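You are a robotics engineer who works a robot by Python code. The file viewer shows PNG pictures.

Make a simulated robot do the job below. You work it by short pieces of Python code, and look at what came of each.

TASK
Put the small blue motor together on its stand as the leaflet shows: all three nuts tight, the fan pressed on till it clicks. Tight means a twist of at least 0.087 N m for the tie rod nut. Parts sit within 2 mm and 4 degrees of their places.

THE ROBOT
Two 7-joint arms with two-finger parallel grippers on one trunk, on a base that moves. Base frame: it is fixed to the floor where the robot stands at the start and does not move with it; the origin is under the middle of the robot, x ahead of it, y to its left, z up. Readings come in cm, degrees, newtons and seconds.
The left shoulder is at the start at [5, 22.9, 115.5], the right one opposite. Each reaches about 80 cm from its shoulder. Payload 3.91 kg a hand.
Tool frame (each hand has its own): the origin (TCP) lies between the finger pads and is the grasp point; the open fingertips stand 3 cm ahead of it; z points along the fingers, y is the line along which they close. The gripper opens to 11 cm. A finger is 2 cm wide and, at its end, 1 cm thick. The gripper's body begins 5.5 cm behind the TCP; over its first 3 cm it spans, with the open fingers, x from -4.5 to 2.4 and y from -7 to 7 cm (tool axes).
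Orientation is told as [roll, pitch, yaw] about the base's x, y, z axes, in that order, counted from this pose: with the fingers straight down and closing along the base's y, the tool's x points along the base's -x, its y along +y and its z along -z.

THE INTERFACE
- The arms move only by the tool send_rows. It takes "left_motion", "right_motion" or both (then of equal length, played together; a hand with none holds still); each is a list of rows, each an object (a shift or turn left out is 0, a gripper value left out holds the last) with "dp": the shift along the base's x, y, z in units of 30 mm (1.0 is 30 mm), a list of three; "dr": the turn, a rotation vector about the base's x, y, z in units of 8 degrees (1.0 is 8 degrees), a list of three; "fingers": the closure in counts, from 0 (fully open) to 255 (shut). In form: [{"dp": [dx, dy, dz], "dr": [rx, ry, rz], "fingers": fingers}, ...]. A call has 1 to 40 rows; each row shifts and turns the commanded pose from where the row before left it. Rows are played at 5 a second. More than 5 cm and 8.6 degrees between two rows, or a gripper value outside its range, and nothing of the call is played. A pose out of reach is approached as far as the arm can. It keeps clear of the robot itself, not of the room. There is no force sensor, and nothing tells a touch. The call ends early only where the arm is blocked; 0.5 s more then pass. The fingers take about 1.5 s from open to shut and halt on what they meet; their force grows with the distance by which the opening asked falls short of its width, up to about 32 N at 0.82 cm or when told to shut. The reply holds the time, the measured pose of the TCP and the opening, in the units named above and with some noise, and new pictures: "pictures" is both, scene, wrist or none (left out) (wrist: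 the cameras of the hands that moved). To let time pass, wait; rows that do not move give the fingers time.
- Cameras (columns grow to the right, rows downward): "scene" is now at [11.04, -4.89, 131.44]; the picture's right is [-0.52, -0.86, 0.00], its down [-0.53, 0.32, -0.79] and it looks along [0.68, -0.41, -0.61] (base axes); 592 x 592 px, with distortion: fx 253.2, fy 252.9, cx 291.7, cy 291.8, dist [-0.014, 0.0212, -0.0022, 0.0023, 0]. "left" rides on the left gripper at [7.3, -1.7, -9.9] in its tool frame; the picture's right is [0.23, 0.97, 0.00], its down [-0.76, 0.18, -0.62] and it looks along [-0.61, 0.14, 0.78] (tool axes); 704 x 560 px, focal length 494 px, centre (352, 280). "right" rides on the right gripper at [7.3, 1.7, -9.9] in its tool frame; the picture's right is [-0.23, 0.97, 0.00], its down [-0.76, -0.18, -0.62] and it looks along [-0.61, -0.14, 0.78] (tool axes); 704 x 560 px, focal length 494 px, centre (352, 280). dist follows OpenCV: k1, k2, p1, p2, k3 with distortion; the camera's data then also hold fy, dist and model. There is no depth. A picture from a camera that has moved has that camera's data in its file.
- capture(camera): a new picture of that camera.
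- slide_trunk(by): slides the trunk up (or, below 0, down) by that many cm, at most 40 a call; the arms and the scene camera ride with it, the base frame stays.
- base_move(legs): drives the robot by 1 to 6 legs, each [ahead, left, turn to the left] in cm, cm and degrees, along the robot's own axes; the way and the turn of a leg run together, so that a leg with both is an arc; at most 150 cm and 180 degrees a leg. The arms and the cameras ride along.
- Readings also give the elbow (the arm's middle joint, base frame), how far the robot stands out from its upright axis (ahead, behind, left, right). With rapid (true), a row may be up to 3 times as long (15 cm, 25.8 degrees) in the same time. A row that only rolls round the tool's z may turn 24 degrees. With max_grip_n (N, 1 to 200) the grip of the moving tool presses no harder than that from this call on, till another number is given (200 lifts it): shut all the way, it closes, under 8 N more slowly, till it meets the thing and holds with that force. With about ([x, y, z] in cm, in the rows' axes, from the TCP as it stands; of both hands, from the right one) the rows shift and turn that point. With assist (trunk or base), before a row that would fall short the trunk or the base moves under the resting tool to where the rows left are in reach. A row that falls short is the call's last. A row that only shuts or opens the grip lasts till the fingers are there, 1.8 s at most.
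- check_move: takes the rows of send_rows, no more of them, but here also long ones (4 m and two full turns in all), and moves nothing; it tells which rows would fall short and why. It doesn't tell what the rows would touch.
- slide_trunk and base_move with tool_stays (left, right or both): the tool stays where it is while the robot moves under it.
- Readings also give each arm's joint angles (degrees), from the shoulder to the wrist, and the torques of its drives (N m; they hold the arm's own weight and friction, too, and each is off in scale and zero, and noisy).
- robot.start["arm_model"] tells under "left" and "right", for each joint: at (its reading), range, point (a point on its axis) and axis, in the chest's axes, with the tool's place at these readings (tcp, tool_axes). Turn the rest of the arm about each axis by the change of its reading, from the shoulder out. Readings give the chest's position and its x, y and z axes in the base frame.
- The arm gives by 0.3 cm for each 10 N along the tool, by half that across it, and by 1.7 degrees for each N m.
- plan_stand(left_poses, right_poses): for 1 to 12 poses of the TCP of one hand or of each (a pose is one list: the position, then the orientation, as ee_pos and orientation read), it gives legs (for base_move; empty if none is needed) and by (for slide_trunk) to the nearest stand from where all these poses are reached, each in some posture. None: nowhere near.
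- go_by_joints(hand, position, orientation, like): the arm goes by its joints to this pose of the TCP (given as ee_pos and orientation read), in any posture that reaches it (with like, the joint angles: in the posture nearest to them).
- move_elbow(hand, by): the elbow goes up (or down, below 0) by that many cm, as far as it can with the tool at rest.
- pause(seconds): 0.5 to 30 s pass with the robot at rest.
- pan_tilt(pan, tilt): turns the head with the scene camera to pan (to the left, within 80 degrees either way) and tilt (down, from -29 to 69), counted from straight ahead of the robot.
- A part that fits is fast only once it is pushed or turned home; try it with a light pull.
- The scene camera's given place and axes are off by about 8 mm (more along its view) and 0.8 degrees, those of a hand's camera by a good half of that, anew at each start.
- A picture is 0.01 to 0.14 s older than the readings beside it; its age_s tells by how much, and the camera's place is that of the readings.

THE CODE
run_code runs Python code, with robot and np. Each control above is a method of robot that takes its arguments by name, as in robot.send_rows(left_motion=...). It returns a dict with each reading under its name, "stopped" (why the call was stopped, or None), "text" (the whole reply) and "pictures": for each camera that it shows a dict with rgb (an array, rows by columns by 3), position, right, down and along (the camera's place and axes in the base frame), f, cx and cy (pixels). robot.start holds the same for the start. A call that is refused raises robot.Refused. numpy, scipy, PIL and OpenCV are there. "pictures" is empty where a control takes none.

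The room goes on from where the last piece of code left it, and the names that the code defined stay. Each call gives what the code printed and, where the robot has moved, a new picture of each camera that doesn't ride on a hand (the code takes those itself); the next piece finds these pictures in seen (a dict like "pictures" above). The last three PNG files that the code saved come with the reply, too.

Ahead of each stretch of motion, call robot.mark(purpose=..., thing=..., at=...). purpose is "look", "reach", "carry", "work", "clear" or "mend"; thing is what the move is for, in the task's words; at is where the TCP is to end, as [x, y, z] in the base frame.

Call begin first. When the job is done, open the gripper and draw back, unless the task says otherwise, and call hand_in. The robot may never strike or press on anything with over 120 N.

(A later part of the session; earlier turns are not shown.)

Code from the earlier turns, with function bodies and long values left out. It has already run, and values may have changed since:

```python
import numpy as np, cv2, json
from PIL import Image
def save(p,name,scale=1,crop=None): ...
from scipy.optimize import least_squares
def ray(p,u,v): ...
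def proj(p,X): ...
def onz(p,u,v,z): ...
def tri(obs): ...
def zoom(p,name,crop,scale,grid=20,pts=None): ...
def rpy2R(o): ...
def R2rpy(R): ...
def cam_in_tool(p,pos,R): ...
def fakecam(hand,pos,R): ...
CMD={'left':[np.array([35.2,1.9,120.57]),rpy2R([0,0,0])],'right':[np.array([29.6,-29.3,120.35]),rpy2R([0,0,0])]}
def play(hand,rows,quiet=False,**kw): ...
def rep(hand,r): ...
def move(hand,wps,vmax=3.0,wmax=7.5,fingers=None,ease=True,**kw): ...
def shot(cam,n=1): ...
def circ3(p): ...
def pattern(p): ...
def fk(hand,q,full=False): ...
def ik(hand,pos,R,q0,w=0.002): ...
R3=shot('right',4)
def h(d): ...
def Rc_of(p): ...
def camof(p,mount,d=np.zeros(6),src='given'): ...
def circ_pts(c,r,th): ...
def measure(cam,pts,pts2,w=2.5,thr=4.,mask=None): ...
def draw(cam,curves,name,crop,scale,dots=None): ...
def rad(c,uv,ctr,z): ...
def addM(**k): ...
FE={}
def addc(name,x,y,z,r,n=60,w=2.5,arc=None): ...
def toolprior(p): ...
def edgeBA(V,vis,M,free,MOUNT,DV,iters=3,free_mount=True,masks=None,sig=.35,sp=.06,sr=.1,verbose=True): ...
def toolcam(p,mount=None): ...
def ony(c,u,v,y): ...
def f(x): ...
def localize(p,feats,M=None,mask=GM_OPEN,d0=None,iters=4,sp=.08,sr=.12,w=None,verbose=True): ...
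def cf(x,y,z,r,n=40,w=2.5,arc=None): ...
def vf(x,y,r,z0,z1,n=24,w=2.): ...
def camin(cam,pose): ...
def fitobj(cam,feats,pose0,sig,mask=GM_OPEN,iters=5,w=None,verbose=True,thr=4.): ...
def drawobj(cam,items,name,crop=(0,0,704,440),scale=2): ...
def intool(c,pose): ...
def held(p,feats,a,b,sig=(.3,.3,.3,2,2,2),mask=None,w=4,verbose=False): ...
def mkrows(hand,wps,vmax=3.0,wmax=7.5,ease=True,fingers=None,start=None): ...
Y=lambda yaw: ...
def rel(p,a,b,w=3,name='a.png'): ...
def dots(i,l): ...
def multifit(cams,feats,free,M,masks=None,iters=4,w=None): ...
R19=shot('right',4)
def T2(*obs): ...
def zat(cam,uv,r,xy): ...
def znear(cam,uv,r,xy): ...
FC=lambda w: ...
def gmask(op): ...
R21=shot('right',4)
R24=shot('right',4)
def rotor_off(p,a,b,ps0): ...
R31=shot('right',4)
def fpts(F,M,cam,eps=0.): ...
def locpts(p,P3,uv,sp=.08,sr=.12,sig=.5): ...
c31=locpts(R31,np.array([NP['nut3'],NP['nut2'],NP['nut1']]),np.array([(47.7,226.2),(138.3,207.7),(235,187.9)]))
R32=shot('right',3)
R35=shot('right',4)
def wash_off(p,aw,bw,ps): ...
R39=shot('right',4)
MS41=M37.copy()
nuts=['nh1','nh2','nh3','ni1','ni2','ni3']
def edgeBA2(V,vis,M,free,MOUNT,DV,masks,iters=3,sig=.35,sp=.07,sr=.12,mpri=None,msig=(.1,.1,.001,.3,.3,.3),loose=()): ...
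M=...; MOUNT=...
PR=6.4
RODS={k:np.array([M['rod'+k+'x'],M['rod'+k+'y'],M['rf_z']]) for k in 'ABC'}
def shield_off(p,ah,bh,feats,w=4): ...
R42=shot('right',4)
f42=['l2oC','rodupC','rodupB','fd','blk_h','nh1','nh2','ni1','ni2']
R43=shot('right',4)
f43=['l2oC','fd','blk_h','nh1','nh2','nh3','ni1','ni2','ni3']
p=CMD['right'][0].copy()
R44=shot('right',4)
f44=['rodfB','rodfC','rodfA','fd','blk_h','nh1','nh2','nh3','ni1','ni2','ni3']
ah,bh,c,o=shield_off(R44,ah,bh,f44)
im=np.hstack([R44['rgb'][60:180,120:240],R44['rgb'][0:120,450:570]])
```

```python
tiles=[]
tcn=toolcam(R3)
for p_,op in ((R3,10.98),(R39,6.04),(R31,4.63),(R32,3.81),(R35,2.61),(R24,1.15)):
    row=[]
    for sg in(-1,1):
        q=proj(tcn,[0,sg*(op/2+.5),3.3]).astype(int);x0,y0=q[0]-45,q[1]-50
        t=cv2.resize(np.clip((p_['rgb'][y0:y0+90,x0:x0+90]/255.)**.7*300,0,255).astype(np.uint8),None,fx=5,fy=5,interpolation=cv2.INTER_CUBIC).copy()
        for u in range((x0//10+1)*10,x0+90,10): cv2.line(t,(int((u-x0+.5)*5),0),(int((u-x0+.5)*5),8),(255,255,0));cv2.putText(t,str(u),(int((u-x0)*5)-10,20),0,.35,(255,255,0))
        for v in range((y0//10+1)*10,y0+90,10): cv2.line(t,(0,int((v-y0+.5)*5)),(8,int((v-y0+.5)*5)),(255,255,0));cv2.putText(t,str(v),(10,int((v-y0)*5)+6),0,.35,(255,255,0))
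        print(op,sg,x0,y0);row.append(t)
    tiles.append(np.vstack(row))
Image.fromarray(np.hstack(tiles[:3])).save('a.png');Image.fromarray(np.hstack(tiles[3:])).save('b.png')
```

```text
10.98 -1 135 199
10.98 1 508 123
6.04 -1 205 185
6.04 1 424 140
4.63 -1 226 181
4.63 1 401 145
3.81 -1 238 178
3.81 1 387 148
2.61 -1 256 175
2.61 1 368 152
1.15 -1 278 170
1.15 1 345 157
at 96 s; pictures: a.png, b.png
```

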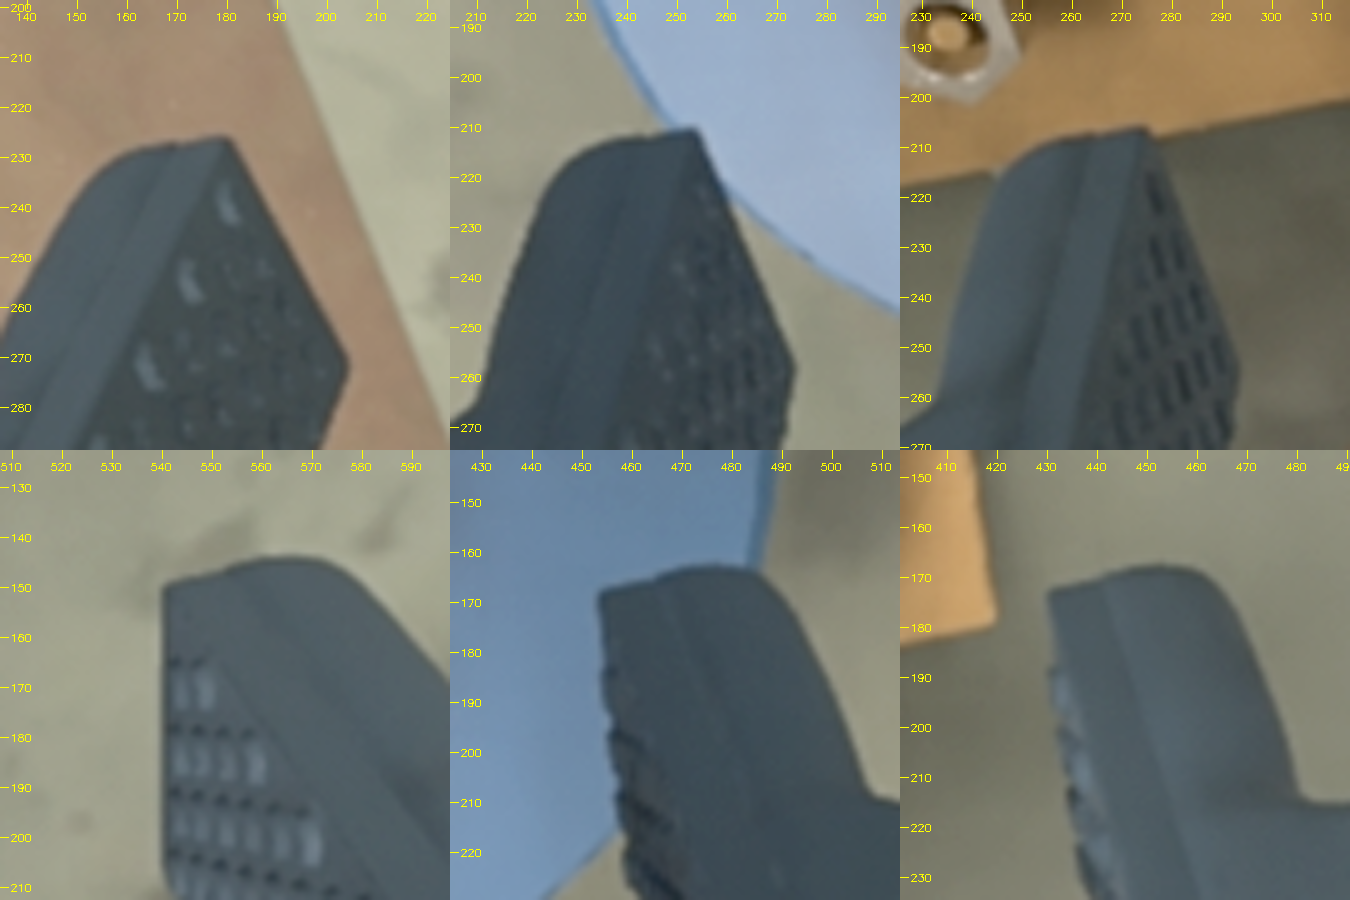

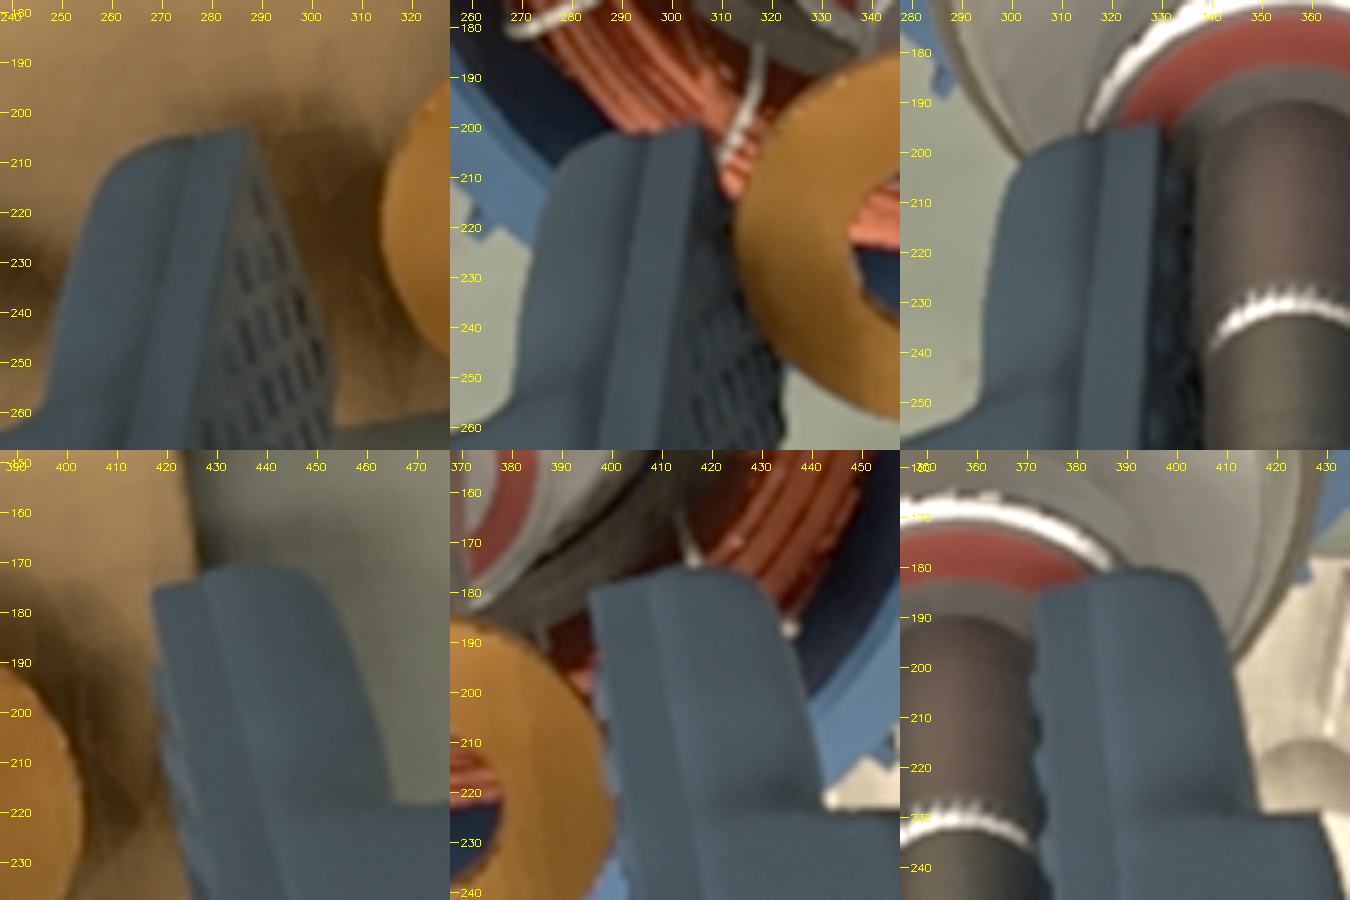

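```python
FO=[(10.98,-1,1,180.5,225.5),(10.98,1,1,540.2,149.3),(6.04,-1,1,253.8,209.8),(6.04,1,1,453.2,167.8),(4.63,-1,1,275.2,205.5),(4.63,1,1,429.8,172.8),(3.81,-1,1,287.6,202.4),(3.81,1,1,416.7,175.6),(2.61,-1,1,305.8,198.7),(2.61,1,1,395.5,179.9),(1.15,-1,1,329.8,194),(1.15,1,1,372,185),
(10.98,-1,-1,204.6,272),(10.98,1,-1,540.2,206),(6.04,-1,-1,273.8,258.3),(4.63,-1,-1,293.8,254.5)]
def f(x): return np.concatenate([proj(tcn,[x[0]+sx*x[1],x[2]+sg*(op/2+x[3]),x[4]])-[u,v] for op,sg,sx,u,v in FO])
s=least_squares(f,[0,.95,0,.05,3.2]);print('xc,halfwidth,yc,pad offset,ztip',s.x,s.fun.round(1))
print('nut bottom?',[znear(c31,q,.5,np.array([M['n%sx'%k],M['n%sy'%k]])) for q,k in (((238.5,170.5),'1'),((143,190.7),'2'))], M['n_z'])
zoom(R21,'a.png',(300,210,370,255),14,10);zoom(R19,'b.png',(290,270,350,305),16,10)
```

```text
xc,halfwidth,yc,pad offset,ztip [-0.047  0.958  0.025  0.085  3.24 ] [-0.3 -0.1  0.   0.1 -0.2  0.1  0.5 -0.1 -0.1 -0.1 -0.1 -0.1  0.2  0.3 -0.8  0.   0.7  0.1  0.5 -0.  -0.3 -0.1  0.  -0.1  0.3 -0.3 -0.1  0.3 -0.2  0.  -0.1
 -0.1]
nut bottom? [np.float64(81.6496433244879), np.float64(81.70126025370567)] 82.12723817611017
at 96 s; pictures: a.png, b.png
```

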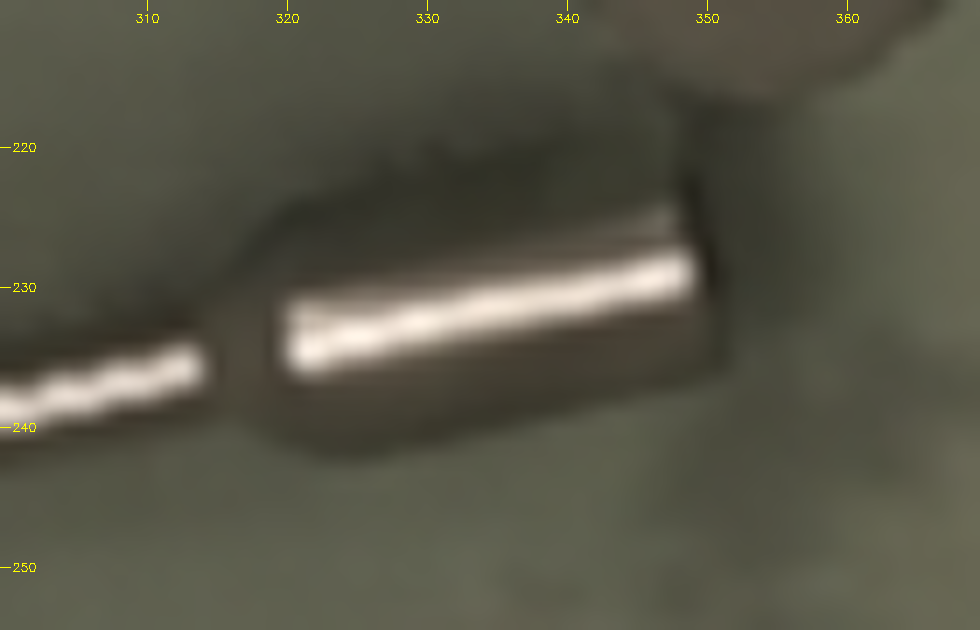

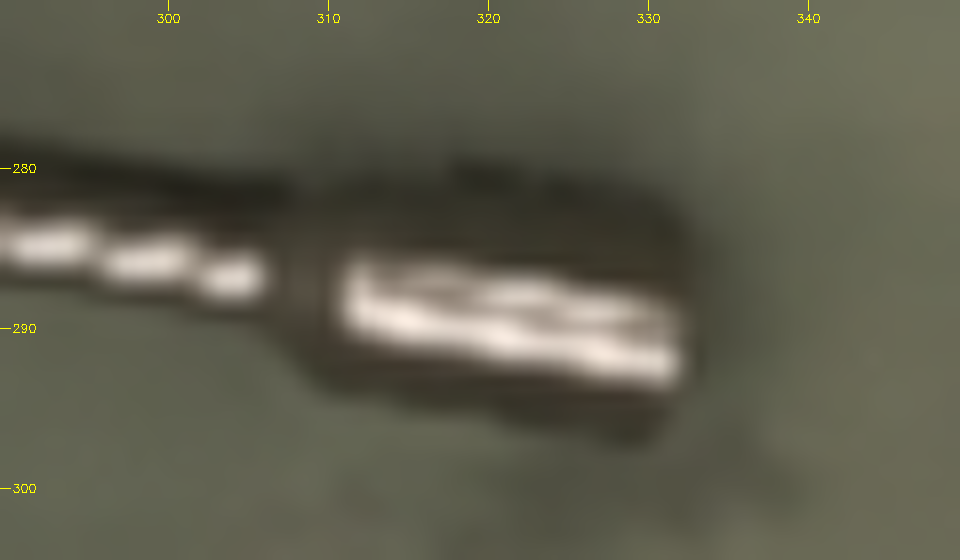

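```python
def gmask(op):
    tc=toolcam(R3);m=np.zeros((560,704),np.uint8)
    cv2.fillPoly(m,[np.array([(0,410),(158,406),(704,320),(704,560),(0,560)],np.int32)],1)
    for sg in(1,-1):
        for (z0,z1,th,hw) in((.5,3.27,1.15,1.0),(-5.5,1.05,1.85,1.15)):
            pts=np.array([[x-.047,.025+sg*(op/2+y),z] for x in(-hw,hw) for y in(.02,th) for z in(z0,z1)])
            cv2.fillConvexPoly(m,cv2.convexHull(proj(tc,pts).astype(np.float32)).astype(np.int32),1)
    return cv2.dilate(m,np.ones((3,3),np.uint8))
NUT=[dict(kind='h',k=(0,0,0,1.0,0),n=4,w=2.),cf(0,0,0,.315,20,1.8)]
NT=np.array([.5,.025,2.7])     # where the nut's top face is to sit in the tool frame
robot.mark(purpose="clear", thing="end shield", at=[55.7,-30.8,104.5])
play('right',[{'dp':[0,0,.6/3],'fingers':FC(5.2)},{},{}],quiet=True)
move('right',[([55.7,-30.8,104.6],None)],vmax=2.5)
R45=shot('right',4)
n1=np.array([M['n1x'],M['n1y'],M['n_z']]);Rn=Y(-253.6);tp=n1-Rn@NT
robot.mark(purpose="reach", thing="tie rod nut", at=tp.tolist())
move('right',[([62,-21,103.5],None),(tp+[-.5,-.6,9],Rn),(tp+[0,0,3],None)],vmax=3.5,fingers=FC(2.4))
R46=shot('right',4);c=camof(R46,MOUNT,toolprior(R46));M24=gmask(2.4)
pn=fitobj(c,NUT,[*n1,0,0,16.5],[.3,.3,.03,.01,.01,3],mask=M24,w=4);an,bn=intool(c,pn);print(an,c['tool'][0])
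drawobj(c,[(NUT,pn)],'a.png',(280,90,440,230),7)
save(R45,'b.png',2)
```

```text
t 98.1 cmd [ 55.7 -30.8 104.6] [  0.     0.   107.78] | meas [55.98, -30.85, 104.35] [-0.2, 0.0, 107.8] open 5.15 
   q [111.7, 50.1, -100.2, 116.4, -74.9, 89.7, 122.8] tau [9.94, -2.17, 5.99, -1.51, -0.03, 0.05, -0.03] elb [35.16, -52.79, 123.08] chest [22.32, -2.68, 115.39]
t 100.8 cmd [ 69.05  -12.225  87.827] [  0.    0.  106.4] | meas [69.32, -12.31, 87.9] [0.3, 0.0, 106.5] open 2.39 
   q [90.3, 5.5, -107.0, 75.9, -85.3, 73.8, 128.8] tau [14.33, 0.33, 6.08, -0.3, -0.06, -0.09, 0.09] elb [51.13, -34.67, 115.27] chest [22.27, -2.71, 115.51]
fit n 42 med 0.41 pose [ 69.121 -12.632  82.126  -0.      0.     15.968] sd [0.008 0.016 0.03  0.01  0.01  1.928]
[0.385 0.132 5.578] [ 69.162 -12.225  87.705]
at 101 s; pictures: scene, a.png, b.png
```

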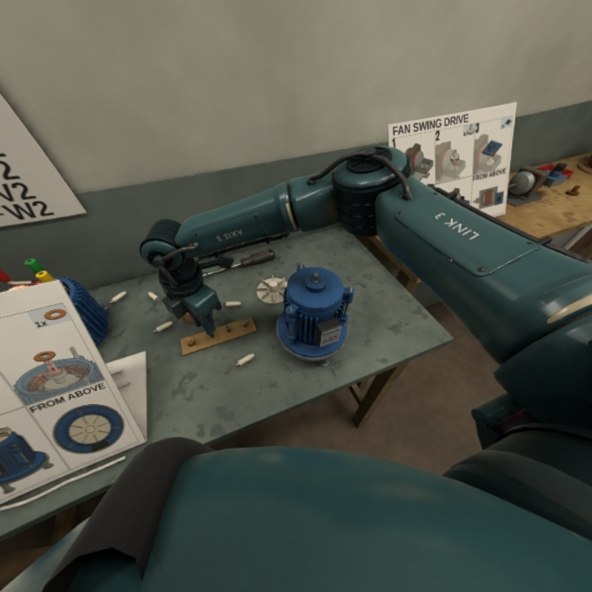

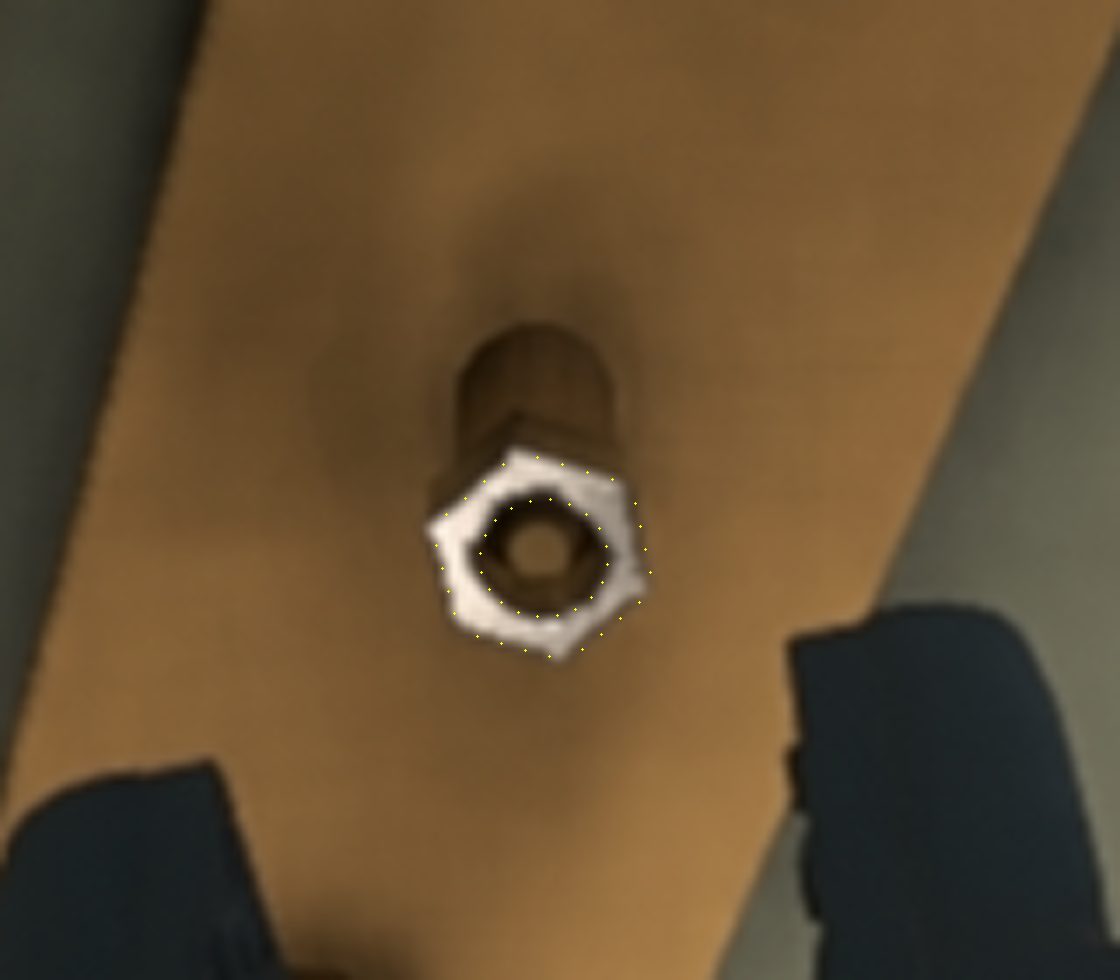

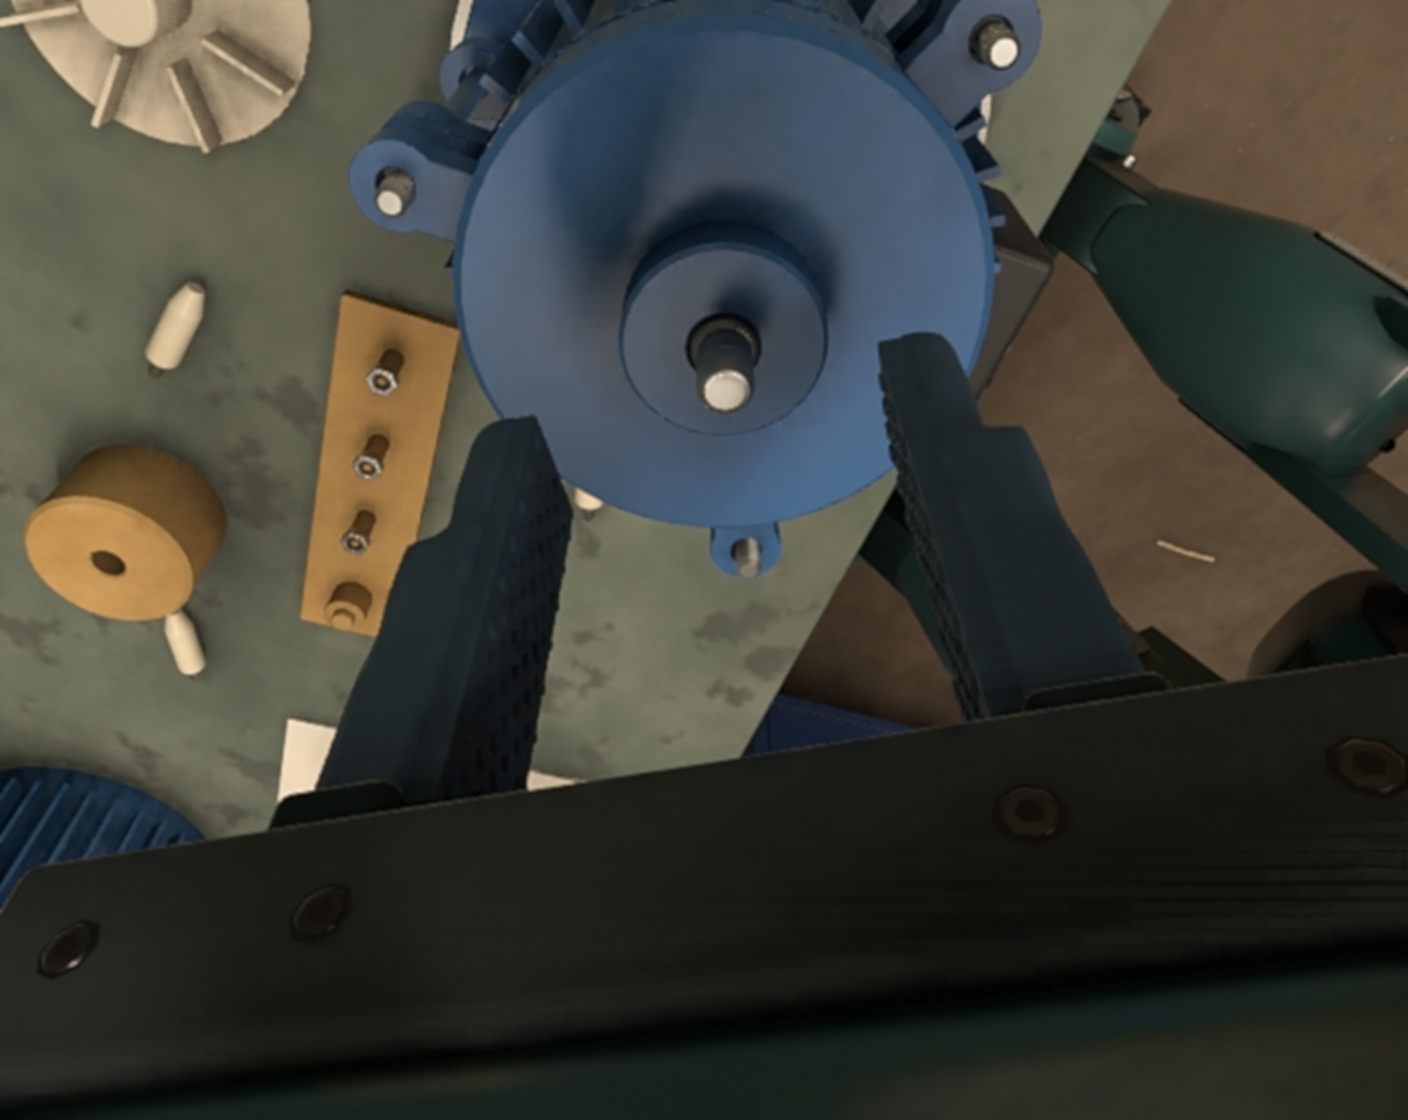

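```python
d=c['tool'][1]@(an-NT);d[:2]*=.7;print(d)
p=CMD['right'][0].copy()
move('right',[(p+[d[0],d[1],d[2]/2],None),(p+d,None)],vmax=1.2,fingers=FC(1.8))
R47=shot('right',4);c=camof(R47,MOUNT,toolprior(R47))
pn=fitobj(c,NUT,[*n1,0,0,16.5],[.3,.3,.03,.01,.01,3],mask=gmask(1.8),w=4);an,bn=intool(c,pn);print(an,c['tool'][0])
drawobj(c,[(NUT,pn)],'a.png',(290,150,430,270),8)
```

```text
[-0.103  0.056 -2.878]
t 101.8 cmd [ 68.947 -12.169  84.95 ] [  0.    0.  106.4] | meas [69.04, -12.13, 84.85] [0.3, 0.0, 106.5] open 1.76 
   q [87.4, 4.7, -108.6, 74.4, -87.2, 71.4, 128.8] tau [13.78, -0.66, 5.71, -0.03, -0.11, -0.09, 0.07] elb [51.27, -34.37, 113.37] chest [22.28, -2.7, 115.51]
fit n 43 med 0.413 pose [ 69.197 -12.682  82.128  -0.      0.     15.831] sd [0.007 0.018 0.029 0.01  0.01  1.832]
[ 0.556 -0.03   2.77 ] [ 69.024 -12.156  84.898]
at 102 s; pictures: scene, a.png
```

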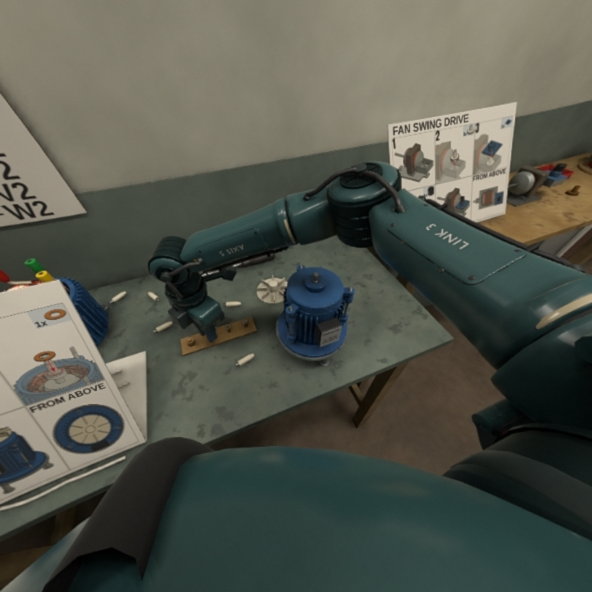

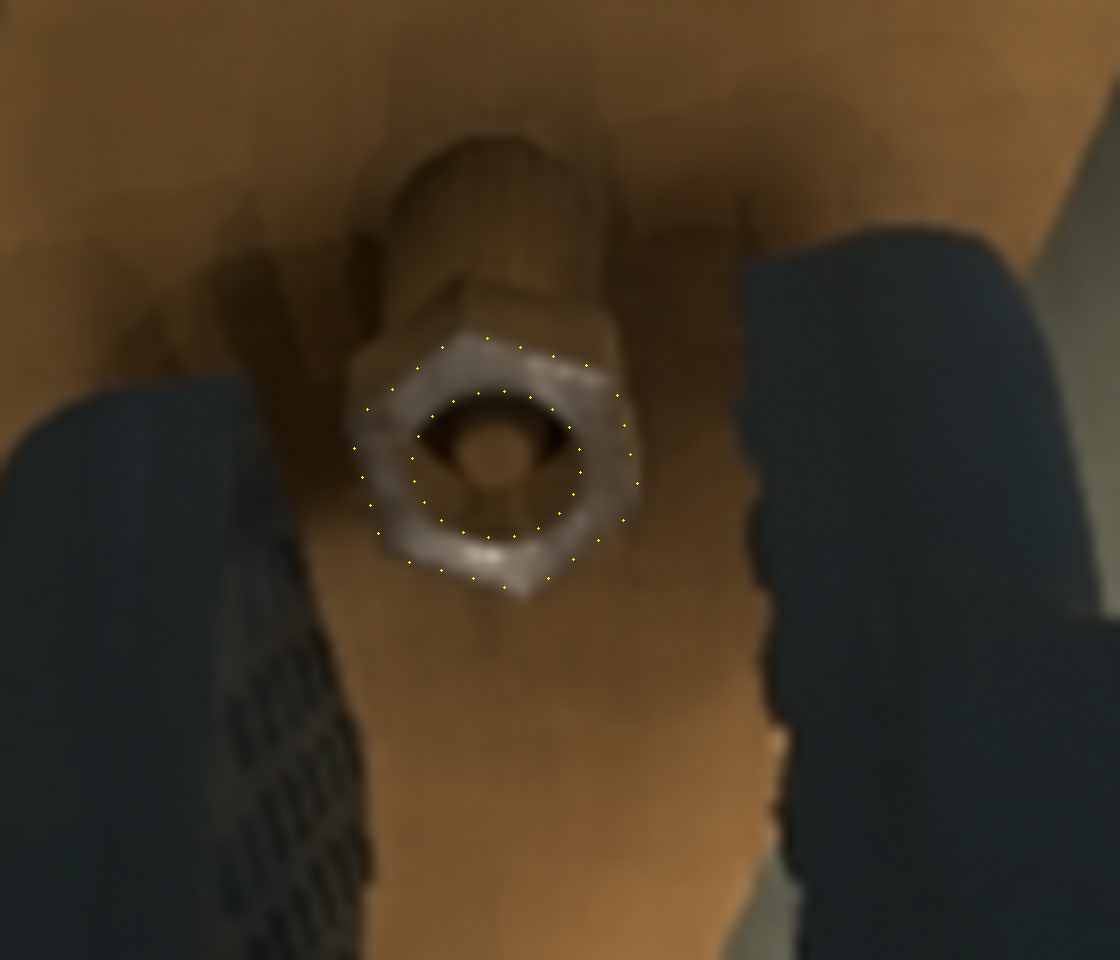

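```python
r=play('right',[{'fingers':FC(.55)}],max_grip_n=200)
R48=shot('right',3);M10=gmask(1.0)
an,bn,pn,c=held(R48,NUT,an*[1,0,1]+[0,.025,0],bn,sig=(.2,.05,.02,.5,.5,3),mask=M10,w=3,verbose=True);print(an)
yawA=-259.84+30;RA=Y(yawA)
tp=RODS['A']+[0,0,.5+1.0]-RA@an
robot.mark(purpose="carry", thing="tie rod nut", at=(tp-[0,0,1.1]).tolist())
p=CMD['right'][0].copy()
rows=mkrows('right',[(p+[0,0,2],None),([66,-14,96],Y(-245)),([58,-21.5,103],RA),(tp+[0,0,1.2],None),(tp,None)],vmax=3,ease=2)
print(robot.check_move(right_motion=rows)['text'])
if .85<r['right_opening']<1.1:
    play('right',rows)
    R49=shot('right',4)
    an2,bn2,pn,c=held(R49,NUT,an,bn,sig=(.2,.05,.02,3,3,3),mask=M10,w=3,verbose=True);print(an2,bn2[:,2])
    save(R49,'a.png',2)
    im=np.hstack([x['rgb'][150:260,300:410] for x in (R48,R49)]);save(im,'b.png',6.4)
```

```text
t 102.4 cmd [ 68.947 -12.169  84.95 ] [  0.    0.  106.4] | meas [69.04, -12.12, 84.85] [0.3, 0.0, 106.5] open 0.94 
   q [87.4, 4.7, -108.6, 74.5, -87.2, 71.4, 128.8] tau [13.81, -0.45, 5.67, -0.23, 0.0, 0.07, -0.01] elb [51.27, -34.37, 113.37] chest [22.28, -2.7, 115.51]
fit n 27 med 0.291 pose [ 69.147 -12.69   82.126   0.166  -0.04   15.862] sd [0.008 0.013 0.019 0.48  0.495 2.214]
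[0.56  0.027 2.768]
every row is in reach
t 105.4 cmd [ 54.143 -24.085 101.019] [  0.     0.   130.16] | meas [54.05, -23.99, 101.01] [-0.1, -0.2, 130.2] open 0.94 
   q [107.4, 41.4, -99.8, 122.2, -78.0, 84.6, 114.7] tau [10.23, -1.29, 5.73, -1.46, -0.06, -0.03, -0.03] elb [39.51, -50.01, 122.34] chest [22.44, -2.65, 115.38]
fit n 25 med 0.324 pose [ 54.471 -24.486  98.217   1.009  -1.071  39.017] sd [0.011 0.014 0.02  1.901 2.13  2.295]
[0.578 0.037 2.769] [ 0.     0.025 -1.   ]
at 105 s; pictures: scene, a.png, b.png
```

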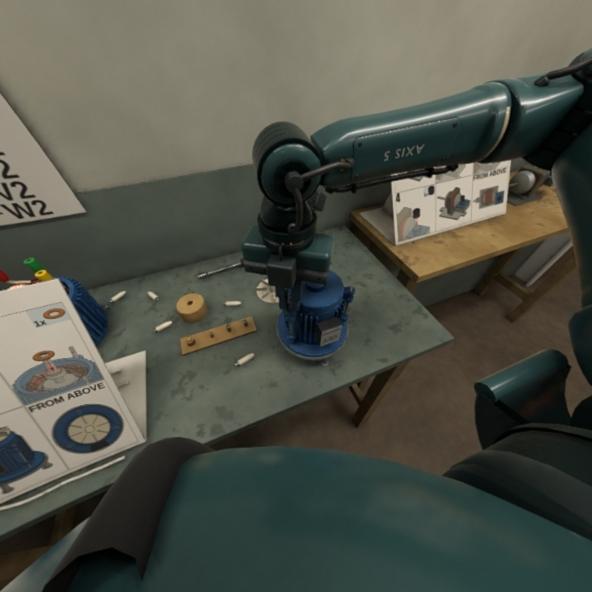

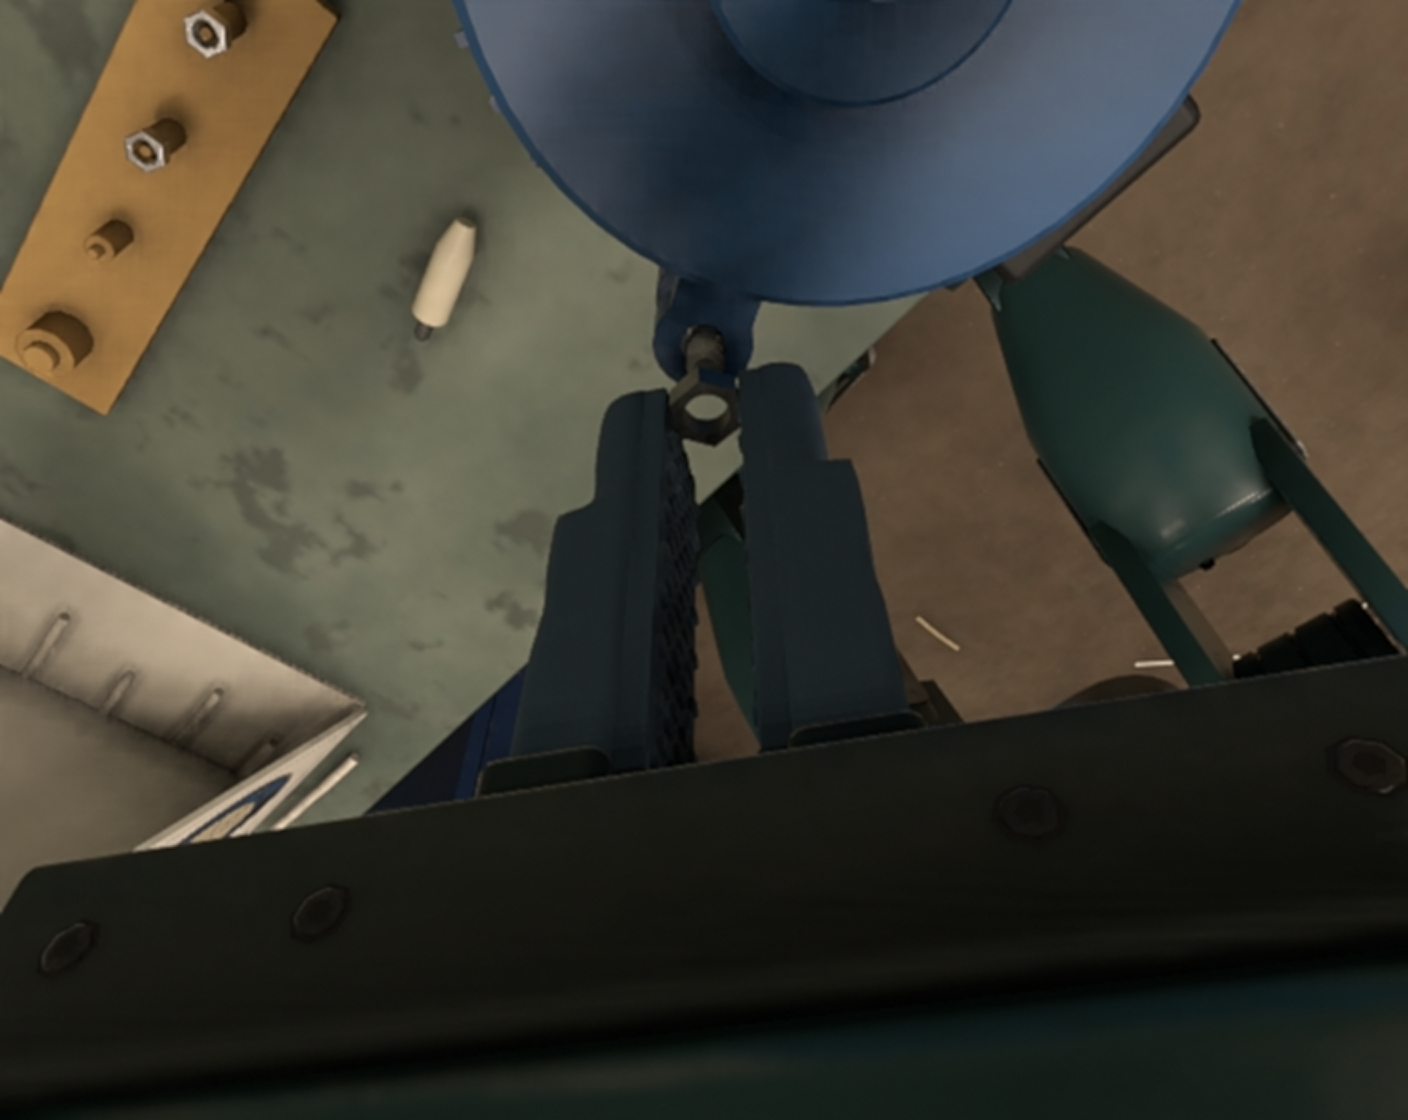

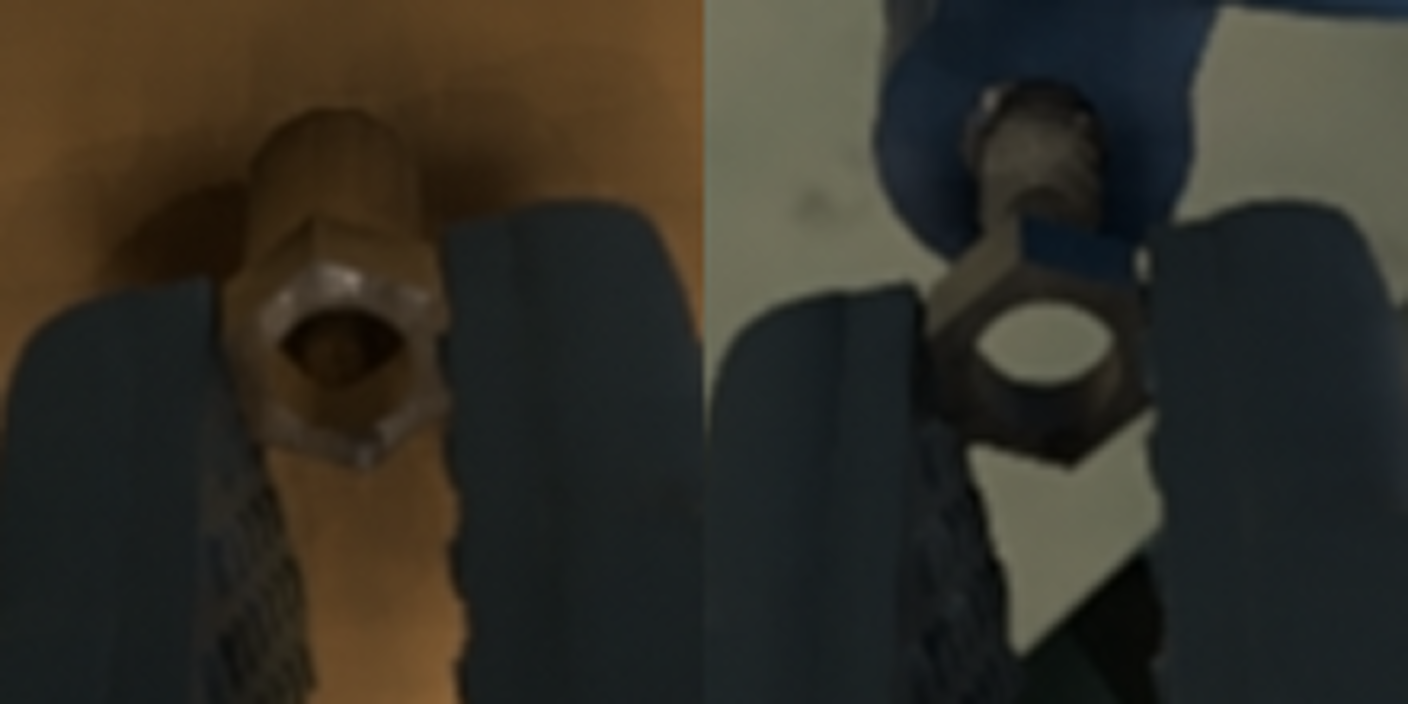

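```python
addM(qx=55.67,qy=-30.845,qd_z=97.035,qd_r=4.912,qc_z=96.8,qc_r=5.1,qb_z=98.2,qb_r=1.8,ql_z=96.02,ql_r=.836,shx=55.66,shy=-30.84,sht_z=99.75,sht_r=.41)
addc('qd','qx','qy','qd_z','qd_r',140,1.6);addc('qc','qx','qy','qc_z','qc_r',140,1.6);addc('qb','qx','qy','qb_z','qb_r',50,1.6);addc('sht','shx','shy','sht_z','sht_r',20,1.8)
for k,an_ in zip('ABC',(100.16,230.2,345.19)):
    M['q'+k+'x'],M['q'+k+'y']=np.array([55.67,-30.845])+PR*np.array([np.cos(np.radians(an_)),np.sin(np.radians(an_))])
    addc('ql'+k,'q'+k+'x','q'+k+'y','ql_z','ql_r',26,1.8,(an_-115,an_+115))
    FE['rodq'+k]=dict(kind='v',k=('rod'+k+'x','rod'+k+'y','thr_r'),z=(96.1,96.55),n=8,w=1.6)
M52=gmask(5.15)
c45=localize(R45,['rodfB','rodfC','rodfA','fd','blk_h']+nuts,mask=M52,w=4,iters=5)
M=multifit([c45],['qd','qlA','qlB','qlC','qb'],['qx','qy','qd_z','qb_z','qb_r','ql_z','qAx','qAy','qBx','qBy','qCx','qCy'],M,masks=[M52])
M=multifit([c45],['sht'],['shx','shy','sht_r'],M,masks=[M52])
draw(c45,[fpts(FE[n],M,c45) for n in ['qd','qc','qb','qlA','qlB','qlC','sht','rodfA','rodfB','rodfC']],'a.png',(160,0,540,300),3.7)
MN=M10.copy();cv2.fillConvexPoly(MN,cv2.convexHull(np.array([(333,196),(348,181),(372,186),(373,215),(357,226),(335,222)],np.int32)),1)
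f49=['qd','qc','qb','qlA','rodqA','nh2','nh3','ni2','ni3']
c=localize(R49,f49,mask=MN,w=4,iters=5)
draw(c,[fpts(FE[n],M,c) for n in f49],'b.png',(220,0,560,230),4)
print(c['tool'][0]+c['tool'][1]@(an+[0,0,.48])-RODS['A'])
```

```text
loc n 156 med 0.108 tool [ 55.856 -30.888 104.398] [ -0.182  -0.044 107.802] true-cmd [ 0.156 -0.088 -0.202]
{'qx': 55.671, 'qy': -30.831, 'qd_z': 97.044, 'qb_z': 98.196, 'qb_r': 1.807, 'ql_z': 96.144, 'qAx': 54.551, 'qAy': -24.659, 'qBx': 51.603, 'qBy': -35.787, 'qCx': 61.814, 'qCy': -32.525} med 0.18 n 211
{'shx': 55.635, 'shy': -30.832, 'sht_r': 0.374} med 0.184 n 20
loc n 175 med 0.307 tool [ 54.103 -24.067 100.989] [  0.052   0.003 130.167] true-cmd [-0.04   0.018 -0.03 ]
[-0.042  0.016  0.99 ]
at 105 s; pictures: a.png, b.png
```

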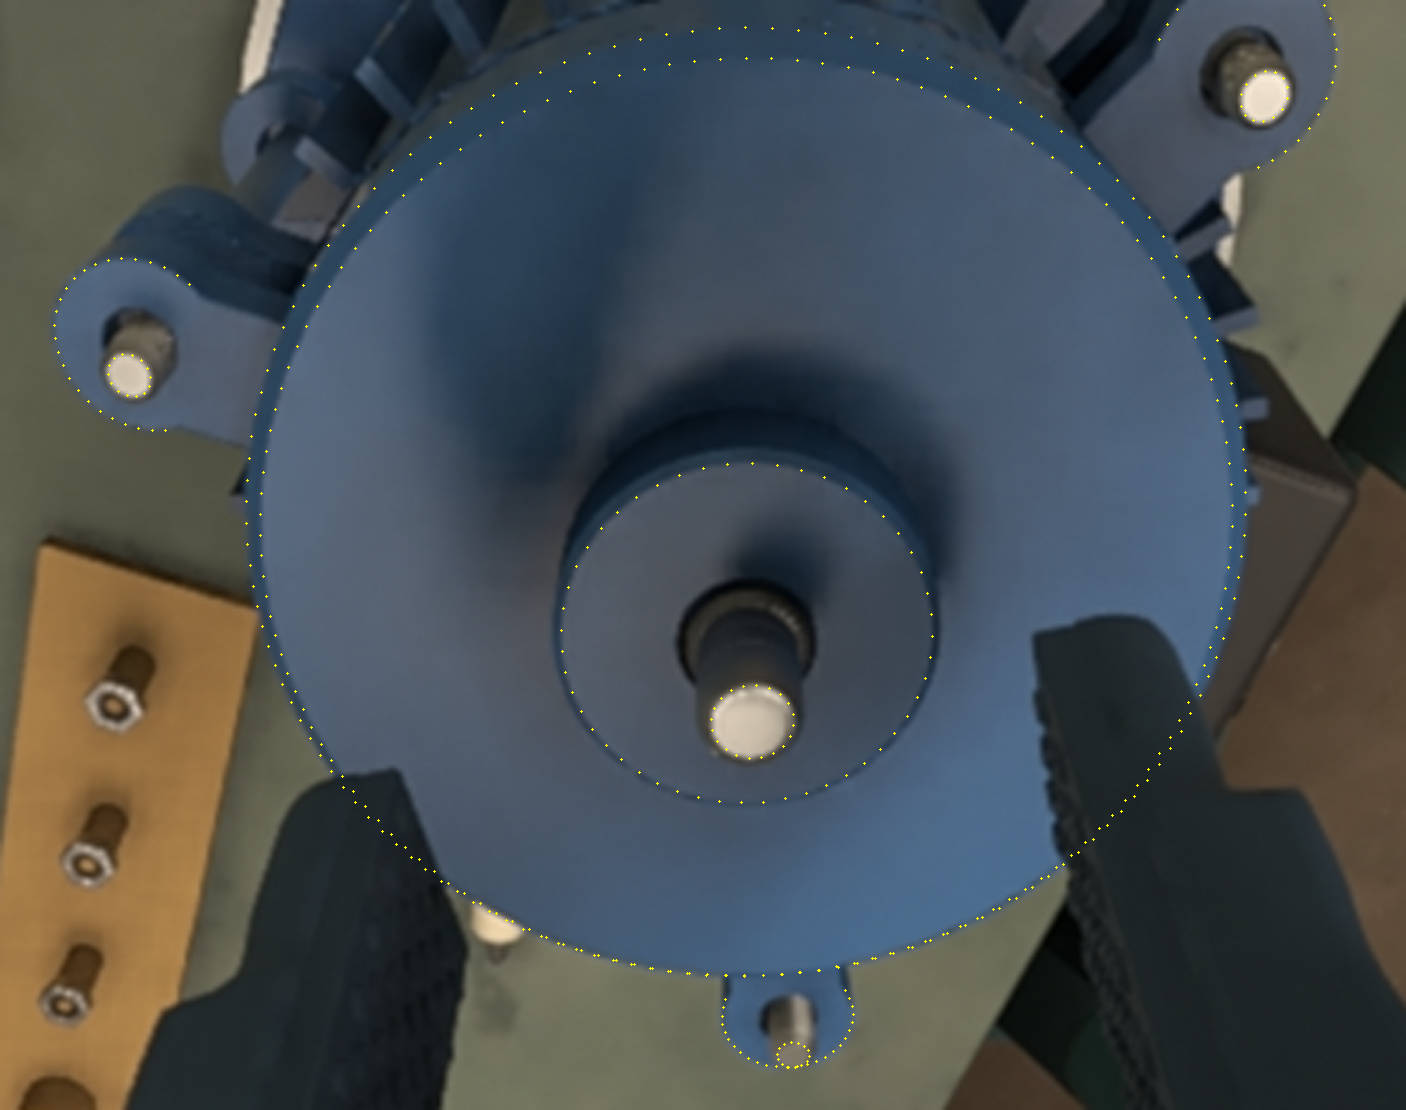

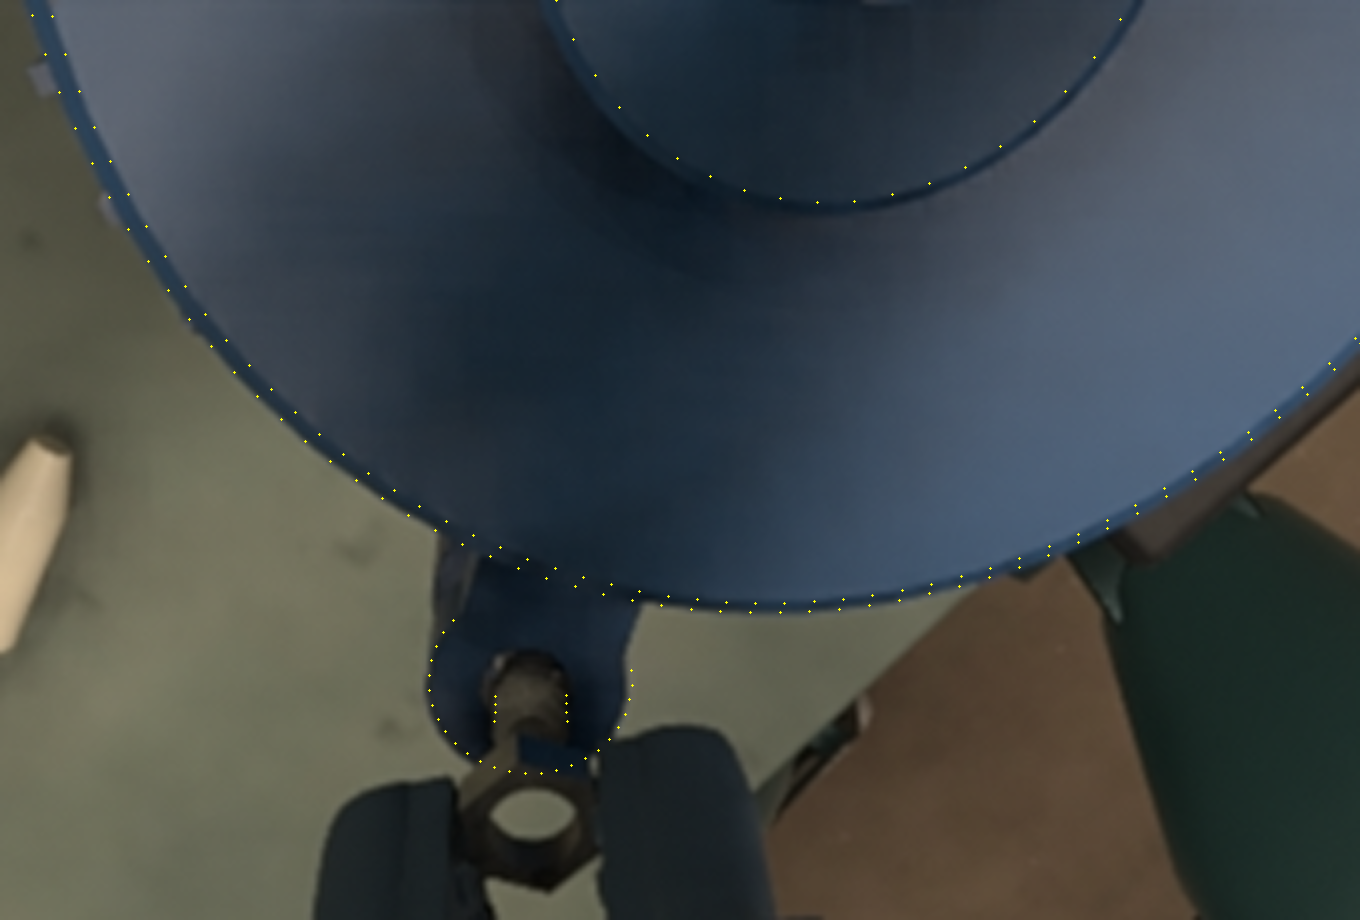

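```python
M['ql_z']=96.025
for k,an_ in zip('ABC',(100.05,230.05,345.05)): M['q'+k+'x'],M['q'+k+'y']=np.array([M['qx'],M['qy']])+PR*np.array([np.cos(np.radians(an_)),np.sin(np.radians(an_))])
def nut_off(p,k,an,feats,mask,name='b.png',w=3.5):
    c=localize(p,feats,mask=mask,w=w,iters=5)
    o=c['tool'][0]+c['tool'][1]@(an+[0,0,.48])-RODS[k];print('nut bottom - rod tip',o)
    draw(c,[fpts(FE[n],M,c) for n in feats]+[(fpts(FE['rodf'+k],M,c),(0,255,255))],name,(290,110,420,240),9)
    return c,o
c,o=nut_off(R49,'A',an,f49,MN,'a.png')
p=CMD['right'][0].copy()
move('right',[(p+[-o[0]*.5,-o[1]*.5,-.8],None)],vmax=.3,ease=0)
R50=shot('right',4);c,o=nut_off(R50,'A',an,f49,MN)
```

```text
loc n 170 med 0.267 tool [ 54.124 -24.066 100.993] [  0.062  -0.101 130.047] true-cmd [-0.019  0.02  -0.027]
nut bottom - rod tip [-0.026  0.021  0.993]
t 106.2 cmd [ 54.156 -24.096 100.219] [  0.     0.   130.16] | meas [54.15, -24.23, 100.17] [-0.1, -0.1, 130.2] open 0.94 
   q [106.5, 41.3, -100.5, 122.1, -79.2, 83.9, 114.6] tau [10.22, -0.16, 5.78, -1.22, -0.06, -0.04, -0.01] elb [39.59, -50.27, 121.86] chest [22.43, -2.65, 115.38]
loc n 167 med 0.328 tool [ 54.296 -24.148 100.198] [  0.106  -0.063 130.076] true-cmd [ 0.14  -0.052 -0.022]
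nut bottom - rod tip [ 0.146 -0.065  0.198]
at 106 s; pictures: scene, a.png, b.png
```

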